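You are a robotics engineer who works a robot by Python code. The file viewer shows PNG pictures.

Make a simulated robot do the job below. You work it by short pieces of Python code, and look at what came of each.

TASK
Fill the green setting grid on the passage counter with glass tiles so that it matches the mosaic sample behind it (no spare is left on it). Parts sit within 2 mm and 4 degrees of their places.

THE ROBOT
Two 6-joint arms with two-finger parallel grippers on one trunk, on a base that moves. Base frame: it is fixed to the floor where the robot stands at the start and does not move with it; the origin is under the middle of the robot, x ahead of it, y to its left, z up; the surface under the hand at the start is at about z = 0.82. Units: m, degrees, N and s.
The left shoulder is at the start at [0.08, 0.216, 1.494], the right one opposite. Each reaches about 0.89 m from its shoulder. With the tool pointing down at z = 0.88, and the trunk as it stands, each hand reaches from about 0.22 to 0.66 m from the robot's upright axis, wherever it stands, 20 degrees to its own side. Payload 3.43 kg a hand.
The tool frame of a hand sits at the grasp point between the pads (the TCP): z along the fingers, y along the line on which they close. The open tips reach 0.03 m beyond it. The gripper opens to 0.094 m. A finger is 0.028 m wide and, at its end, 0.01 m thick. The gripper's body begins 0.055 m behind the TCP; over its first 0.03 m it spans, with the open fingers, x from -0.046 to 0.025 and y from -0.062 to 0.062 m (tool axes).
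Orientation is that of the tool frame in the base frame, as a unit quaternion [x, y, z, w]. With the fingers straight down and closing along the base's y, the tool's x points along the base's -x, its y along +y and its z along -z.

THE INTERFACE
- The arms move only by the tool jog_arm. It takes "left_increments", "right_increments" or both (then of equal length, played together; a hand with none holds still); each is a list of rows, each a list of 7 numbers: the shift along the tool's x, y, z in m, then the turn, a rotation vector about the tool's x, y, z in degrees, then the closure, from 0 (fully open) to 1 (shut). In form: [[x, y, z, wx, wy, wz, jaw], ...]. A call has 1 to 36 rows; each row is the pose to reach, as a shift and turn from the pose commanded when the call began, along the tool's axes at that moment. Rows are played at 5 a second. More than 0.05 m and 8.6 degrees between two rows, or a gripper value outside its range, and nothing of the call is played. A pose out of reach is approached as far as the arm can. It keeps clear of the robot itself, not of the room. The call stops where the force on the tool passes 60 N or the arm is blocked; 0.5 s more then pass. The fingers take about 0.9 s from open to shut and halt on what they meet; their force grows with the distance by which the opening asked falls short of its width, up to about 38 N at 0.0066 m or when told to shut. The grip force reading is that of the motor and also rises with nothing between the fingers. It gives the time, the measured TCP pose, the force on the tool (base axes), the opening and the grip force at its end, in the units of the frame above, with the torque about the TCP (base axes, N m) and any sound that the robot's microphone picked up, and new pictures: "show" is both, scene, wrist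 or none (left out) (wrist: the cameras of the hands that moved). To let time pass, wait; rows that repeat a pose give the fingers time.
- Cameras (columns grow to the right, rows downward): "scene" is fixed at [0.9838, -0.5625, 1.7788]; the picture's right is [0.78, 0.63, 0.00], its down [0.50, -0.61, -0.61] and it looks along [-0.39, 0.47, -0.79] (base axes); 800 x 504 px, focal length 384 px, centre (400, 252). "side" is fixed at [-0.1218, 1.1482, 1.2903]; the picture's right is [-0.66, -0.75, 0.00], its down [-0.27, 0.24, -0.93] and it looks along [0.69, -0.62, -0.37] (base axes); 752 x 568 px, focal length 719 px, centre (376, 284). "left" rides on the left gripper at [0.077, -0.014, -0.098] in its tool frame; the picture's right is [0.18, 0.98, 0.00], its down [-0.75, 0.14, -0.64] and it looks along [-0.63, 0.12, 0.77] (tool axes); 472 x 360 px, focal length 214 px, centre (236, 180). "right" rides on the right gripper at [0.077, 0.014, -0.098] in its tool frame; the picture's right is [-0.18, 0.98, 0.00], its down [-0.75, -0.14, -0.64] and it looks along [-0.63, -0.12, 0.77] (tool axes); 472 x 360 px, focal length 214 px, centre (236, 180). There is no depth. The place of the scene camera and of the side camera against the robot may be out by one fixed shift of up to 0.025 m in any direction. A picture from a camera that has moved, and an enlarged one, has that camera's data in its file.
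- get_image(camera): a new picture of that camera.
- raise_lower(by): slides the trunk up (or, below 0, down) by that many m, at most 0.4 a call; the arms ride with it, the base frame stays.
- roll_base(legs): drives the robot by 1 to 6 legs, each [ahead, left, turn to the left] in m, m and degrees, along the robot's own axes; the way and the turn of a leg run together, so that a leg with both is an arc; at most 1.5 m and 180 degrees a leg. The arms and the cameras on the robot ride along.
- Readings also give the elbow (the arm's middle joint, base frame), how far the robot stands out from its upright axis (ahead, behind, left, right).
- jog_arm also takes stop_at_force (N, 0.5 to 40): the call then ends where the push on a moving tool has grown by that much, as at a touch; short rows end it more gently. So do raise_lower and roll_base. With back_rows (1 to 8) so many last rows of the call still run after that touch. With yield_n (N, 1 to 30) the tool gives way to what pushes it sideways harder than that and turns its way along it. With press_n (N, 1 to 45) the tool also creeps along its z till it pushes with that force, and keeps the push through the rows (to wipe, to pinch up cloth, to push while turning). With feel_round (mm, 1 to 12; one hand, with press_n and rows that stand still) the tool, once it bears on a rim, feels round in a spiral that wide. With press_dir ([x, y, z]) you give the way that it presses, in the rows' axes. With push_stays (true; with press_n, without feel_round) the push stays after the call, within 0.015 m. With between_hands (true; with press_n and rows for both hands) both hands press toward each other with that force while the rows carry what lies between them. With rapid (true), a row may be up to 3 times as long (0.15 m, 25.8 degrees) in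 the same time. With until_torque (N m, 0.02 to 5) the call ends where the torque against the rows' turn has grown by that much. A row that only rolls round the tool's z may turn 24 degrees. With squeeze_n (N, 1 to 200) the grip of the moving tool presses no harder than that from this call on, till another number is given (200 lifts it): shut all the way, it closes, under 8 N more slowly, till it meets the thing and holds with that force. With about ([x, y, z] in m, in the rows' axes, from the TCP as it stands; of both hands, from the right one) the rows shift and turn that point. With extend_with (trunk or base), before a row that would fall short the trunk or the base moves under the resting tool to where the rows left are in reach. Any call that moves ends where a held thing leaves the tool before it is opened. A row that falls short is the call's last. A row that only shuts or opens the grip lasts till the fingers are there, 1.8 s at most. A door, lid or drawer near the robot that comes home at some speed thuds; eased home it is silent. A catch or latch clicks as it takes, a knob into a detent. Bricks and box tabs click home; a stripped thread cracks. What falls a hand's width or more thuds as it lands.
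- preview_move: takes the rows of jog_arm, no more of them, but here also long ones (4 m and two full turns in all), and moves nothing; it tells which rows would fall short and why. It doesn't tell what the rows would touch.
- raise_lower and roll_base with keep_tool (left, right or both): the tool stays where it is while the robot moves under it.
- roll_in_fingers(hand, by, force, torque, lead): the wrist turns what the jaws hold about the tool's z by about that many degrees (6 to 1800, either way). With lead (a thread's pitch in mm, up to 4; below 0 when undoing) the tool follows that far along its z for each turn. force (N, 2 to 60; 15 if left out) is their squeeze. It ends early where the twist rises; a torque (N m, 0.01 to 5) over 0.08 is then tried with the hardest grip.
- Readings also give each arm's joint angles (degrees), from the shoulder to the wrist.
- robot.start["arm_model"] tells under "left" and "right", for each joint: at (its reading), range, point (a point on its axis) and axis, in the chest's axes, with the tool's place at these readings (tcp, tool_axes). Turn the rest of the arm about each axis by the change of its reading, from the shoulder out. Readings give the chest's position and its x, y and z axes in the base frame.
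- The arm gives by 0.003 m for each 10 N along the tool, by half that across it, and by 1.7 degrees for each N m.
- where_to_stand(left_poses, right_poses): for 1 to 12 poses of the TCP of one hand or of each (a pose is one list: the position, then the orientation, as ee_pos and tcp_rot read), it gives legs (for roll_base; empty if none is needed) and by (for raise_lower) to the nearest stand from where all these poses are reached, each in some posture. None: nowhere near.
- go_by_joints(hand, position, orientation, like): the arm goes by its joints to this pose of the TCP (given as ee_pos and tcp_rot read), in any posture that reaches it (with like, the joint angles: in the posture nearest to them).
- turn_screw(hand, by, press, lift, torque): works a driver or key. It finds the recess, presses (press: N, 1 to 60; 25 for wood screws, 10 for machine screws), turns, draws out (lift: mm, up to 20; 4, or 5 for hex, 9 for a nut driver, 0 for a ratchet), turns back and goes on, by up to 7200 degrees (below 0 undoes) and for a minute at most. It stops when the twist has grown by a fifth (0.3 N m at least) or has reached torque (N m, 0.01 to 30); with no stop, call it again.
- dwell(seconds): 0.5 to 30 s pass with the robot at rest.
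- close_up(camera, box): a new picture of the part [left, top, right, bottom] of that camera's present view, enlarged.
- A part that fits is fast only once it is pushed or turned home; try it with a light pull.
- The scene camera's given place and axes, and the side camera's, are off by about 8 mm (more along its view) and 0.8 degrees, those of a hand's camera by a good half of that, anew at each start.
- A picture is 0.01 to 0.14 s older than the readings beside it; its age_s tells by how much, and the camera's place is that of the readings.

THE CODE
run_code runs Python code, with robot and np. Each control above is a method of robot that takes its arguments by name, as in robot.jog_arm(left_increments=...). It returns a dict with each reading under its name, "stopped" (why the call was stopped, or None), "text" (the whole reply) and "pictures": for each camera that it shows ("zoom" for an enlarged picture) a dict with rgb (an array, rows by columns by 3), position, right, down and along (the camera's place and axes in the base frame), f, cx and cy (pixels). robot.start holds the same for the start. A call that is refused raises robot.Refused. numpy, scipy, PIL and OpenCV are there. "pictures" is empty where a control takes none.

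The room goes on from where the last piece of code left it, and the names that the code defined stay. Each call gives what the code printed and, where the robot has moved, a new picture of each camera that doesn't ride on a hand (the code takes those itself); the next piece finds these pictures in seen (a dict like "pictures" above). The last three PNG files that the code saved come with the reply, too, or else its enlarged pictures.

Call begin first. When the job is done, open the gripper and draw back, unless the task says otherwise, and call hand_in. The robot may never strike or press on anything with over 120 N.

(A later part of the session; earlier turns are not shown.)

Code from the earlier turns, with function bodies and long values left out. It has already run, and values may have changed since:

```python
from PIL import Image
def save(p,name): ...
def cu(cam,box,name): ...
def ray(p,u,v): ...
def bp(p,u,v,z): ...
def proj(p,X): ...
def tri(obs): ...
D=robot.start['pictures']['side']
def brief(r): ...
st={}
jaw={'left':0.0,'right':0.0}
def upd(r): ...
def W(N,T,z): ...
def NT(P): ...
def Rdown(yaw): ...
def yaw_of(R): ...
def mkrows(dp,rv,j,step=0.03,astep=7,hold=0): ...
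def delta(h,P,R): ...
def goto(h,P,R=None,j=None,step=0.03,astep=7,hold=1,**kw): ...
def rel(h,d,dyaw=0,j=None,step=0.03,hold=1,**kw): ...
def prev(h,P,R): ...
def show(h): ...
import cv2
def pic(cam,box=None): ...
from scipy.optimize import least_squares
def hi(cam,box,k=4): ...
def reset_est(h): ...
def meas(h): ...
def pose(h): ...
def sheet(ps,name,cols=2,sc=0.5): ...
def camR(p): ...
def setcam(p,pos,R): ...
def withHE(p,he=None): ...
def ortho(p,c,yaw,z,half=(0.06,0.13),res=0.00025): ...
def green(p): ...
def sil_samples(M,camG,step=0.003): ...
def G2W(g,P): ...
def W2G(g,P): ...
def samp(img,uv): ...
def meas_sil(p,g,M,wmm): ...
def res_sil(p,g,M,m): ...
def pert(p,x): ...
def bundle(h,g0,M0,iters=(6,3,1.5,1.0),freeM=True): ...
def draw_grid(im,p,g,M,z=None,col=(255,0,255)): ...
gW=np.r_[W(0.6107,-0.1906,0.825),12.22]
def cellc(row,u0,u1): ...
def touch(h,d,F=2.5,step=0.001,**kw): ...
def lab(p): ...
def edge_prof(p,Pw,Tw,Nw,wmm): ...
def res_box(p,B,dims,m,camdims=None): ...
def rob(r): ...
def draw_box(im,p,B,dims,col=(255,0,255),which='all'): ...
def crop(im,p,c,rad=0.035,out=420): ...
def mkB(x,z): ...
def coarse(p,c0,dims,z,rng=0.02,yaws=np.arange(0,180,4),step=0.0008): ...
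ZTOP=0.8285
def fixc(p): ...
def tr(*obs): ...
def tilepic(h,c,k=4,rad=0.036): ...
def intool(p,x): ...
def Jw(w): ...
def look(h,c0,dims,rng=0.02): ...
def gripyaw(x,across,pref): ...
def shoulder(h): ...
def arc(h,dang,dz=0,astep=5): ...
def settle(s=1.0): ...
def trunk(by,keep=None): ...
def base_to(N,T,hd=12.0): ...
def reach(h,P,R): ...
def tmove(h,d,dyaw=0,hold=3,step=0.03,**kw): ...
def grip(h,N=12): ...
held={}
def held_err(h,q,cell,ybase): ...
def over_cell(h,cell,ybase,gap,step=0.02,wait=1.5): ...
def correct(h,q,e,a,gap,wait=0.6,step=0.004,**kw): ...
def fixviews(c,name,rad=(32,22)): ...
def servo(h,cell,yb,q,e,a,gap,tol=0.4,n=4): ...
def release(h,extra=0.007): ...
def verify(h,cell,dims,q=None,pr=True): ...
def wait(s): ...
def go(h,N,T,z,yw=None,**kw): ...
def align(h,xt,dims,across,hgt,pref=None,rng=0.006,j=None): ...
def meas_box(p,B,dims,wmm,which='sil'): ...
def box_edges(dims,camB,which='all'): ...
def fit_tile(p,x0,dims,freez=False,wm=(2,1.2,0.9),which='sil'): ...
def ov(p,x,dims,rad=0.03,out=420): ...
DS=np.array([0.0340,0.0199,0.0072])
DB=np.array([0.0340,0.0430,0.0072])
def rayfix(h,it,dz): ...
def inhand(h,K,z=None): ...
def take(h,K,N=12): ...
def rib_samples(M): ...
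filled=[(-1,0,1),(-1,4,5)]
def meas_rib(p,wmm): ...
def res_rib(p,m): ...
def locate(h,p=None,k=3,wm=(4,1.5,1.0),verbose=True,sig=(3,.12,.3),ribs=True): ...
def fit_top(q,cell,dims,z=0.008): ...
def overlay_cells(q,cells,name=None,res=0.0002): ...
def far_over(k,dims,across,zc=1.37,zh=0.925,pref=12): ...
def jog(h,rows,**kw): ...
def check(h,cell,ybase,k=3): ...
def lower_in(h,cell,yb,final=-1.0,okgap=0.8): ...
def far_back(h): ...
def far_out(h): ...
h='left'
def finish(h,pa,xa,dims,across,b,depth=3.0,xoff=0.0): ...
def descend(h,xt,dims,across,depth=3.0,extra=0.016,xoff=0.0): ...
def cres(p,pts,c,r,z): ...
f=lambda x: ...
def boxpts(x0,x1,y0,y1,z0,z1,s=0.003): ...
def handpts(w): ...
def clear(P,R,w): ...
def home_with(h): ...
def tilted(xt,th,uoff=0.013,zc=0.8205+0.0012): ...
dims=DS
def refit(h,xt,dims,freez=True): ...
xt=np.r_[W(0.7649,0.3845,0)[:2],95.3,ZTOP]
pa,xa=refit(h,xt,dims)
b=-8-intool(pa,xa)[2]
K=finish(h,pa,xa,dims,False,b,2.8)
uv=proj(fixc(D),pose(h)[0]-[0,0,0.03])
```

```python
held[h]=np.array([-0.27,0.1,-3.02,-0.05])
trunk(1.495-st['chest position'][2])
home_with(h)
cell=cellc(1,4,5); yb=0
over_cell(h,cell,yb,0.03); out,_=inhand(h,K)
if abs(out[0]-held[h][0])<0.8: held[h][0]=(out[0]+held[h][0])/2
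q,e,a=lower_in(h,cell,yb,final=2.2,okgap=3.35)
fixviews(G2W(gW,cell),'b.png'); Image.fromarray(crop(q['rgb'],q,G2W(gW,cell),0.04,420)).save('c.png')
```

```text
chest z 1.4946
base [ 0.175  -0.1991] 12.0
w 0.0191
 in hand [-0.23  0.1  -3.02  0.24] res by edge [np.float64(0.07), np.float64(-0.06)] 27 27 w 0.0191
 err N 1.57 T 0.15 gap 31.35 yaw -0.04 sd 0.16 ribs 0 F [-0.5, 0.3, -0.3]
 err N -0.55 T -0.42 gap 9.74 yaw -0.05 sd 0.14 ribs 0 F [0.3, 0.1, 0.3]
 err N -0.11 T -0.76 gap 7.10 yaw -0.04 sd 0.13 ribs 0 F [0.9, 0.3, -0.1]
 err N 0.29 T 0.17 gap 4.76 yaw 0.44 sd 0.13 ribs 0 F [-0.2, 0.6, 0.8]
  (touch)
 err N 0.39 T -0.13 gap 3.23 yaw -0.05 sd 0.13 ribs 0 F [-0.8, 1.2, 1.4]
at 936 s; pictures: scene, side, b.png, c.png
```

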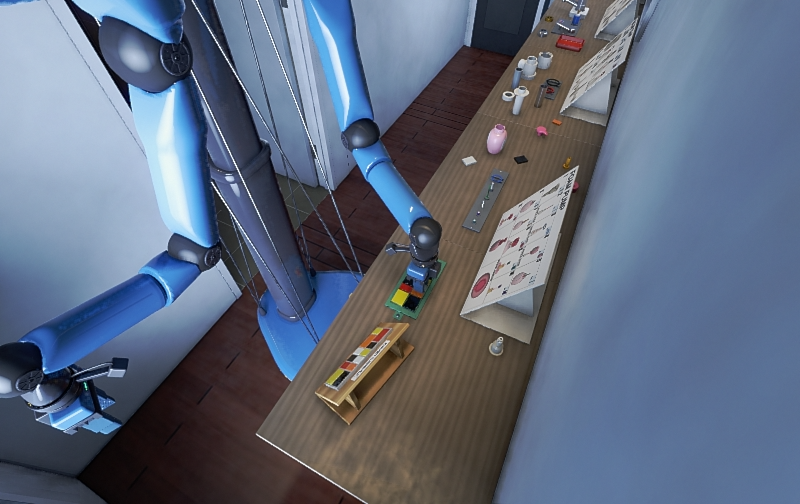

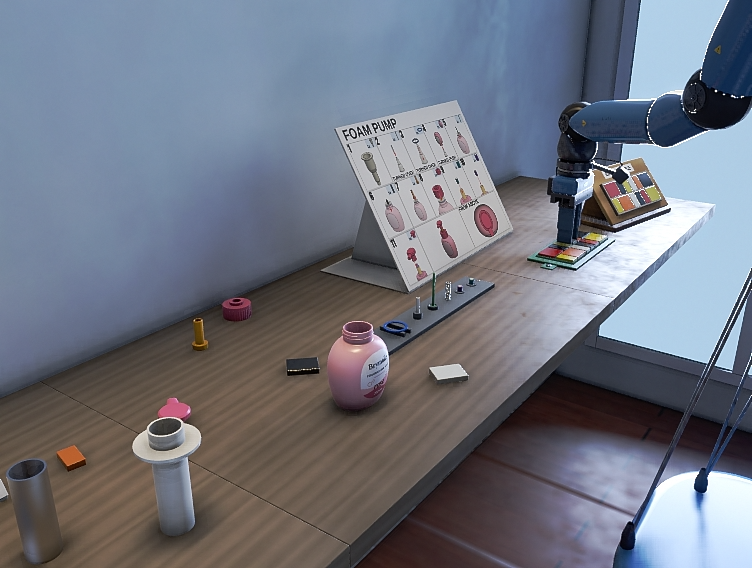

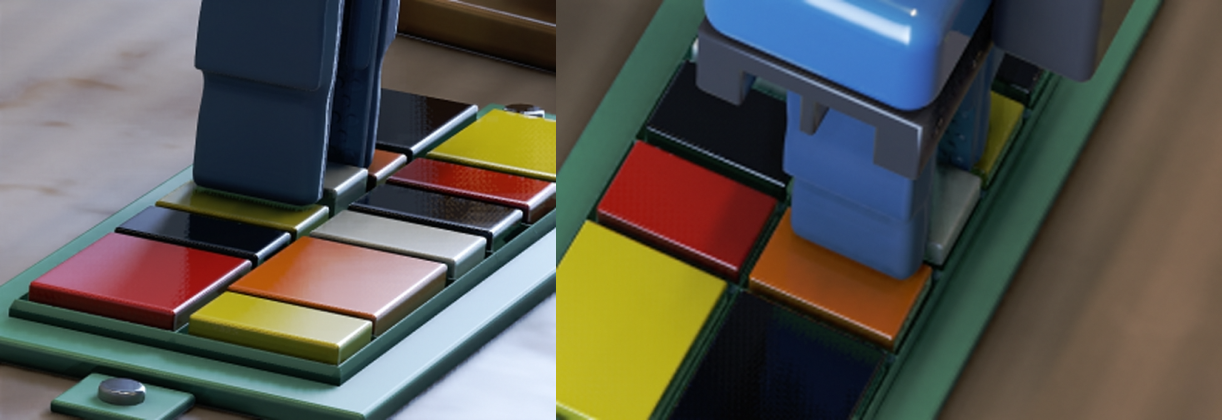

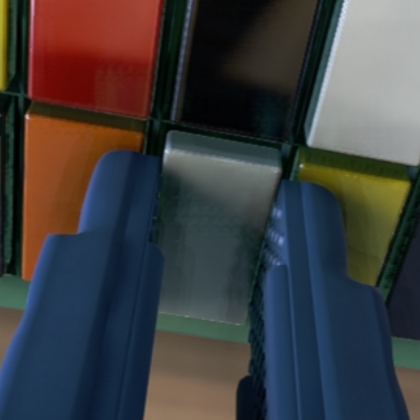

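```python
release(h); filled.append((1,4,5))
FV=[]
for (N,T,z,yw) in[(0.62,-0.19,0.95,2),(0.56,-0.19,0.95,2),(0.62,-0.13,0.95,-60),(0.61,-0.22,0.99,50)]:
    go(h,N,T,z,yw,j=0.0); wait(1.5); FV.append(locate(h,k=4,ribs=False))
ims=[overlay_cells(q,filled) for q in FV[:2]]; Image.fromarray(np.concatenate(ims,0)).save('a.png')
for f_ in sorted(filled,key=lambda f:(-f[0],f[1])):
    c=cellc(*f_); dd=DB if f_[2]-f_[1]==2 else DS; cw=G2W(gW,c+[0,0,0.008]); x=np.r_[cw[:2],gW[3],cw[2]]
    for w in(1.0,0.7):
        ms=[meas_box(p,mkB(x,x[3]),dd,w,'top') for p in FV]
        x=least_squares(lambda x:np.concatenate([rob(res_box(p,mkB(x,x[3]),dd,m)/.25) for p,m in zip(FV,ms)]),x,x_scale=[1e-3,1e-3,1,1e-3]).x
    e=(W2G(gW,np.r_[x[:2],x[3]])-c)*1000; print(f_,'dN %.2f dT %.2f top %.2f yaw %.2f'%(*e,x[2]-gW[3]),sum(len(m[0]) for m in ms))
go(h,0.62,0.0,1.02,12); go(h,0.60,0.16,1.02,12); wait(1)
save(pic('side',[520,222,625,278]),'b.png'); save(pic('scene',[300,240,500,400]),'c.png')
```

```text
open w 0.0262
 loc corr [ 1.38 -0.11  0.36 -0.06  0.2  -0.15] sd [0.2  0.24 0.09] n 128 rms 0.10 ribs 0 
 loc corr [ 0.35  0.57 -0.29 -0.07  0.32 -0.21] sd [0.14 0.29 0.14] n 110 rms 0.05 ribs 0 
 loc corr [-0.17 -0.75  0.14  0.03  0.02  0.06] sd [0.26 0.15 0.15] n 101 rms 0.02 ribs 0 
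 loc corr [-0.25 -0.09  0.26  0.09  0.03 -0.17] sd [0.28 0.25 0.15] n 126 rms 0.03 ribs 0 
(1, 0, 2) dN -0.14 dT -0.30 top 8.20 yaw -0.06 215
(1, 2, 3) dN -0.31 dT 0.11 top 8.70 yaw -0.03 219
(1, 3, 4) dN 0.02 dT 0.10 top 8.40 yaw -0.01 224
(1, 4, 5) dN 0.42 dT 0.34 top 8.55 yaw 0.49 224
(1, 5, 6) dN -0.20 dT -0.49 top 8.53 yaw 0.24 224
(1, 6, 8) dN -0.06 dT -0.22 top 8.76 yaw 0.46 201
(-1, 0, 1) dN -0.37 dT -0.37 top 8.49 yaw -0.07 215
(-1, 1, 3) dN 0.42 dT 0.04 top 8.55 yaw 0.12 224
(-1, 3, 4) dN 0.01 dT 0.27 top 8.69 yaw 0.02 224
(-1, 4, 5) dN 0.18 dT 0.25 top 8.91 yaw 0.26 224
(-1, 5, 6) dN 0.48 dT -0.15 top 8.69 yaw 0.36 224
(-1, 6, 8) dN -0.21 dT -0.28 top 8.66 yaw -0.29 213
OFF: None [-1.5  2.5  1.4]
at 960 s; pictures: scene, side, a.png, b.png, c.png
```

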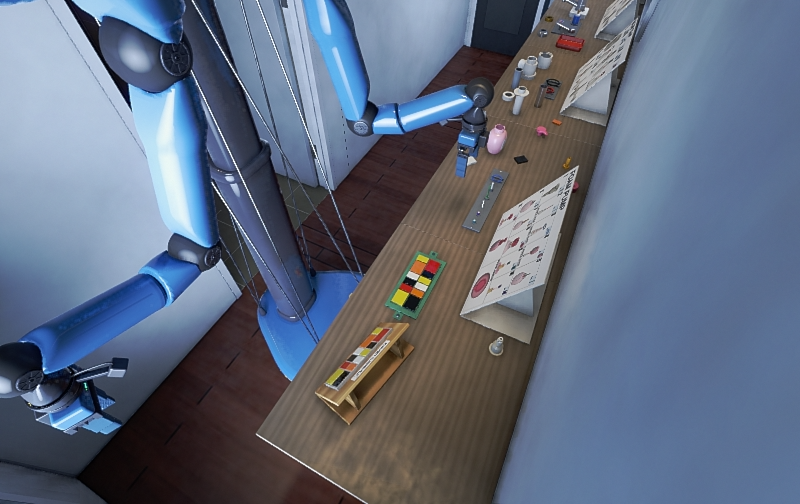

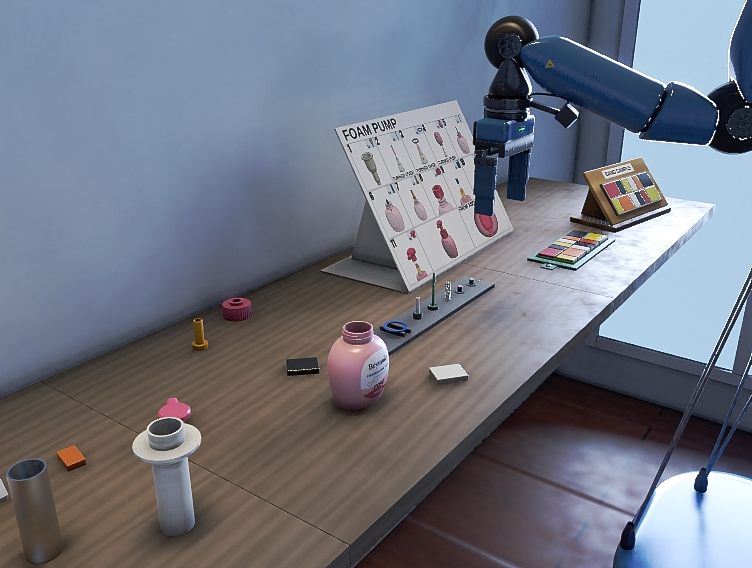

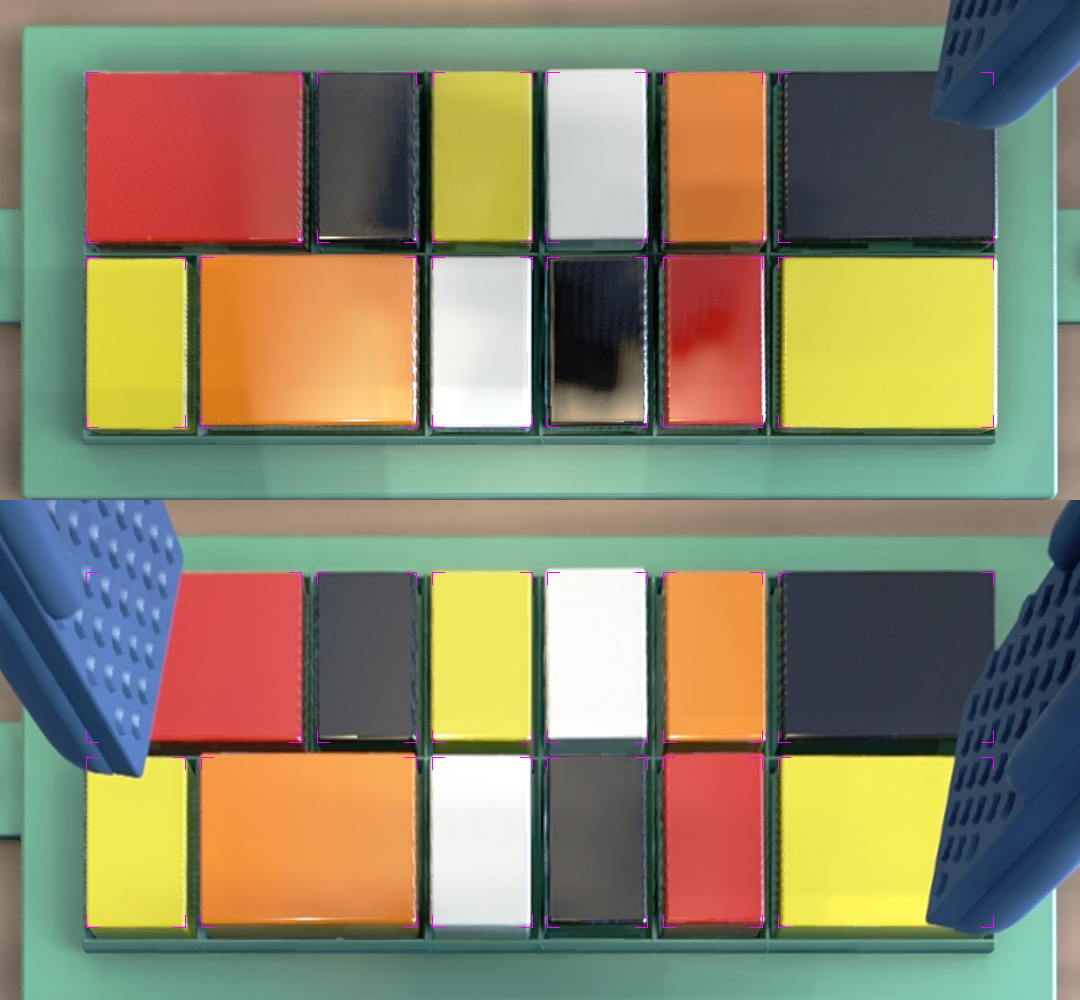

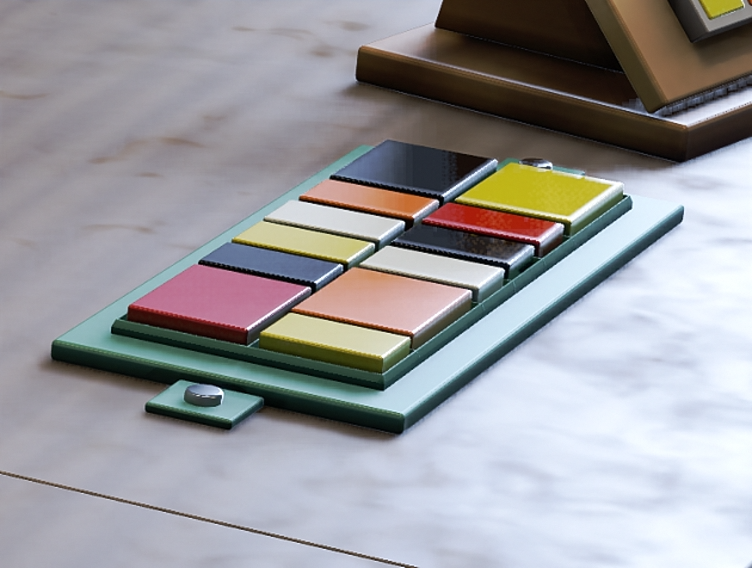

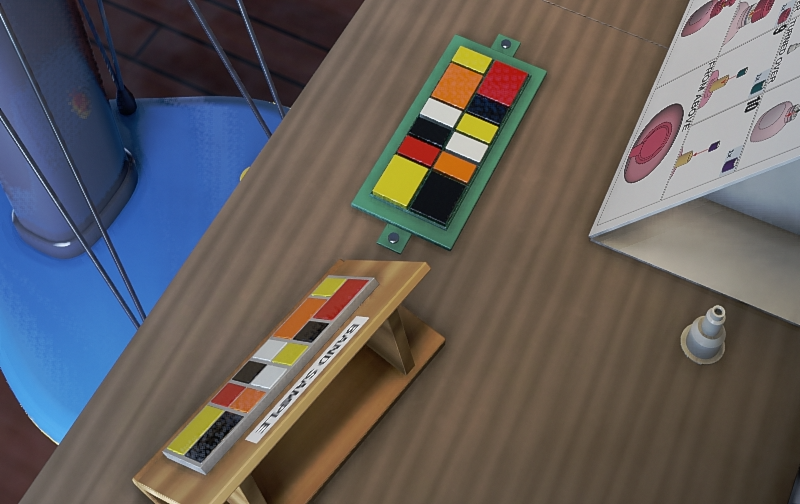

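```python
jaw['right']=0.0; jog('right',[[0,0,0,0,0,0,0.0]]*5)
go(h,0.63,0.15,1.02,12); arc('left',55); wait(1.5); show('left'); show('right')
s1=pic('side'); c1=pic('scene')
A=np.concatenate([np.asarray(D['rgb'])[260:568,0:620],np.asarray(s1['rgb'])[260:568,0:620]],0)
Image.fromarray(cv2.resize(A,None,fx=1.6,fy=1.6,interpolation=cv2.INTER_CUBIC)).save('a.png')
z5b=pic('scene',[460,70,620,175]); z4b=pic('scene',[400,140,590,250])
save(z5b,'b.png'); save(z4b,'c.png')
```

```text
OFF: None [ 3.6  0.4 -1.3]
left NT [0.3645 0.4012 1.018 ] yaw 67.00 zaxis [ 0.0028 -0.0006 -1.    ] w 0.0939 gf 0.0 F [0.3, 0.0, 0.0] q [74.1, 8.6, 0.0, 103.0, 0.2, -111.6, -19.2]
right NT [ 0.2727 -0.8305  1.0212] yaw -102.50 zaxis [ 0.0001 -0.0098 -1.    ] w 0.0942 gf 0.1 F [-0.2, -0.1, 0.3] q [87.7, 11.0, 0.0, 100.3, -0.2, -110.7, 26.8]
at 968 s; pictures: scene, side, a.png, b.png, c.png
```

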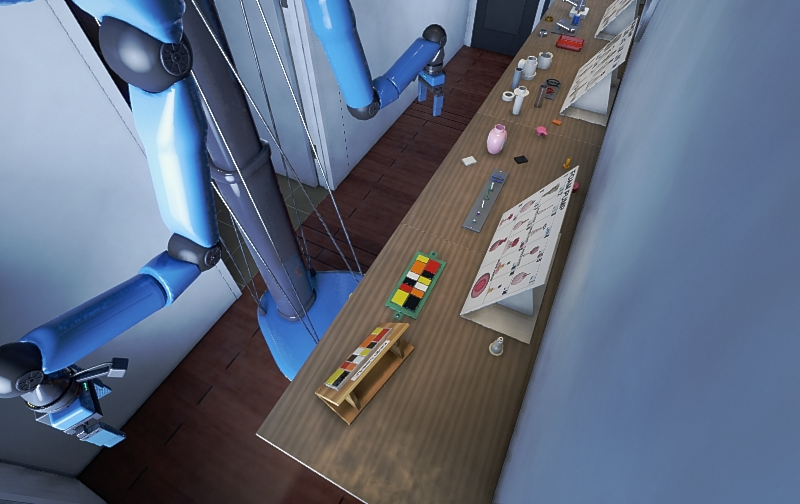

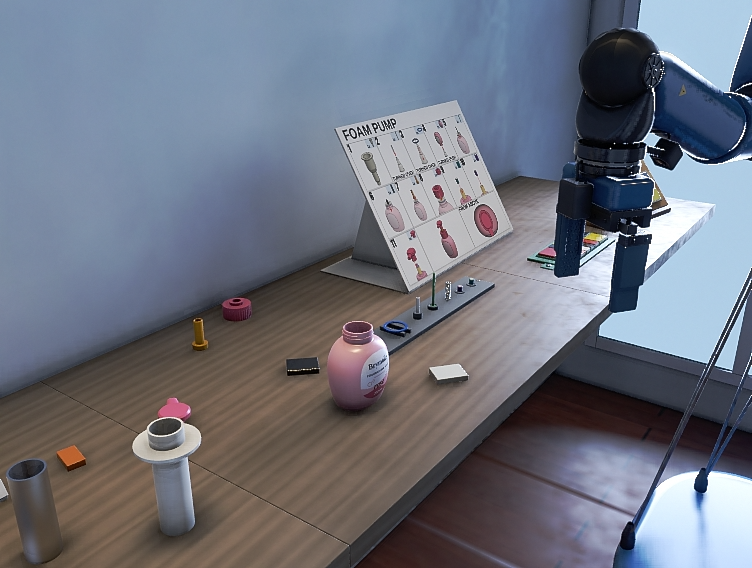

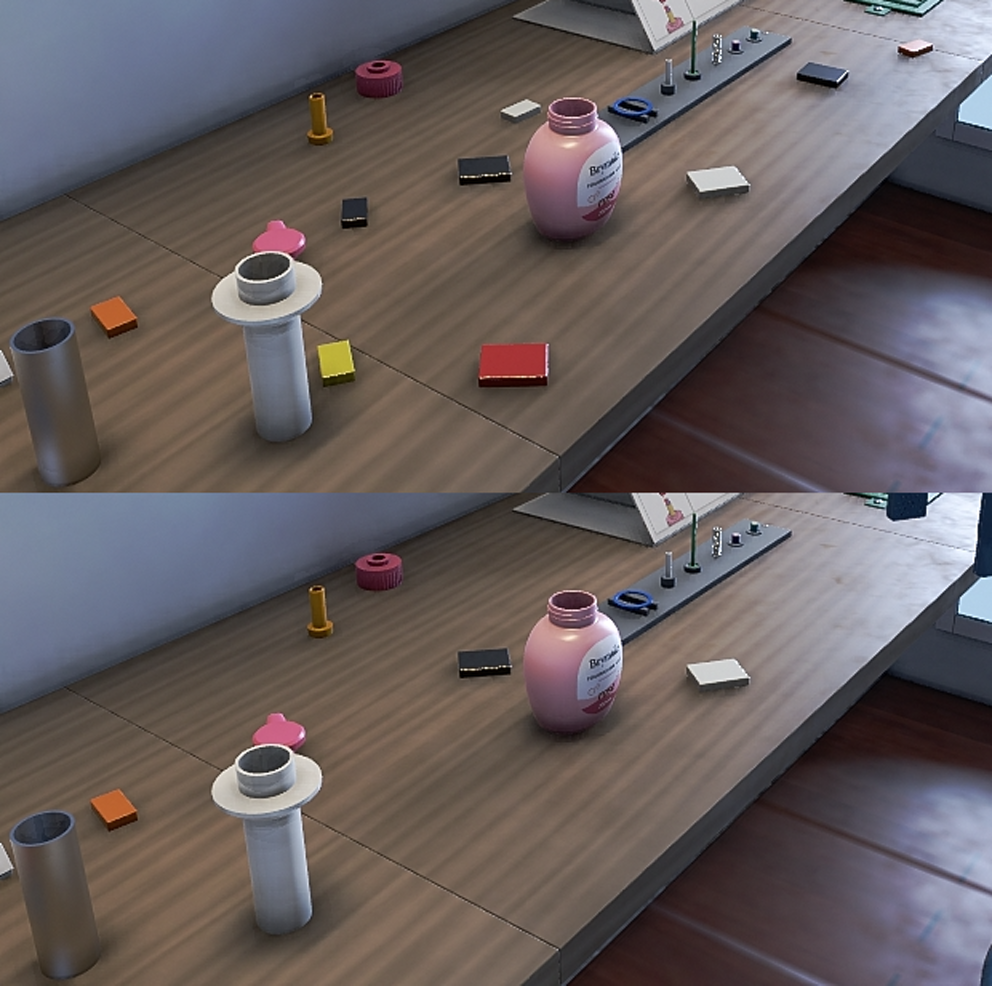

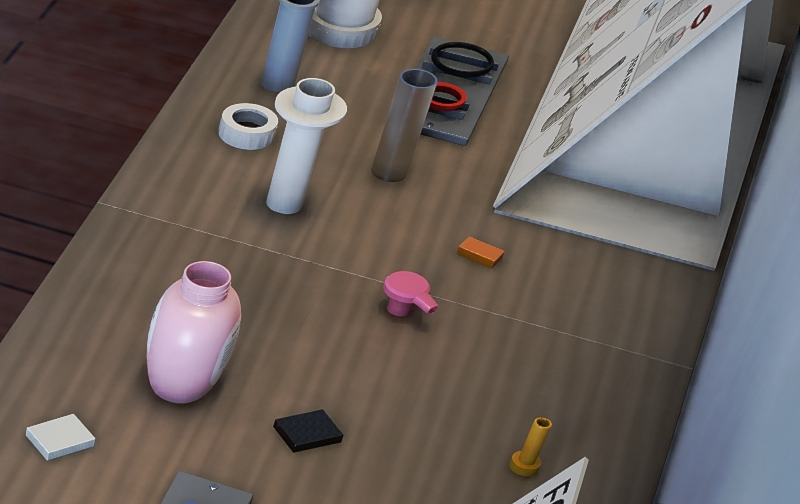

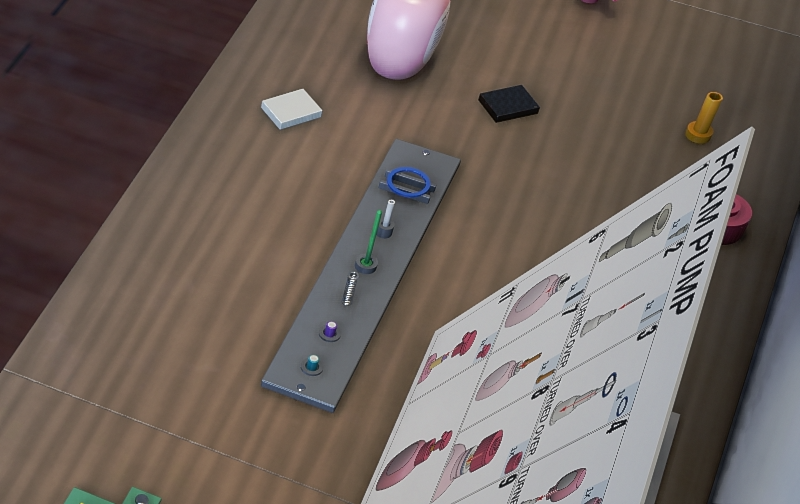

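Request:
hand_in()

```text
Handed in.
```

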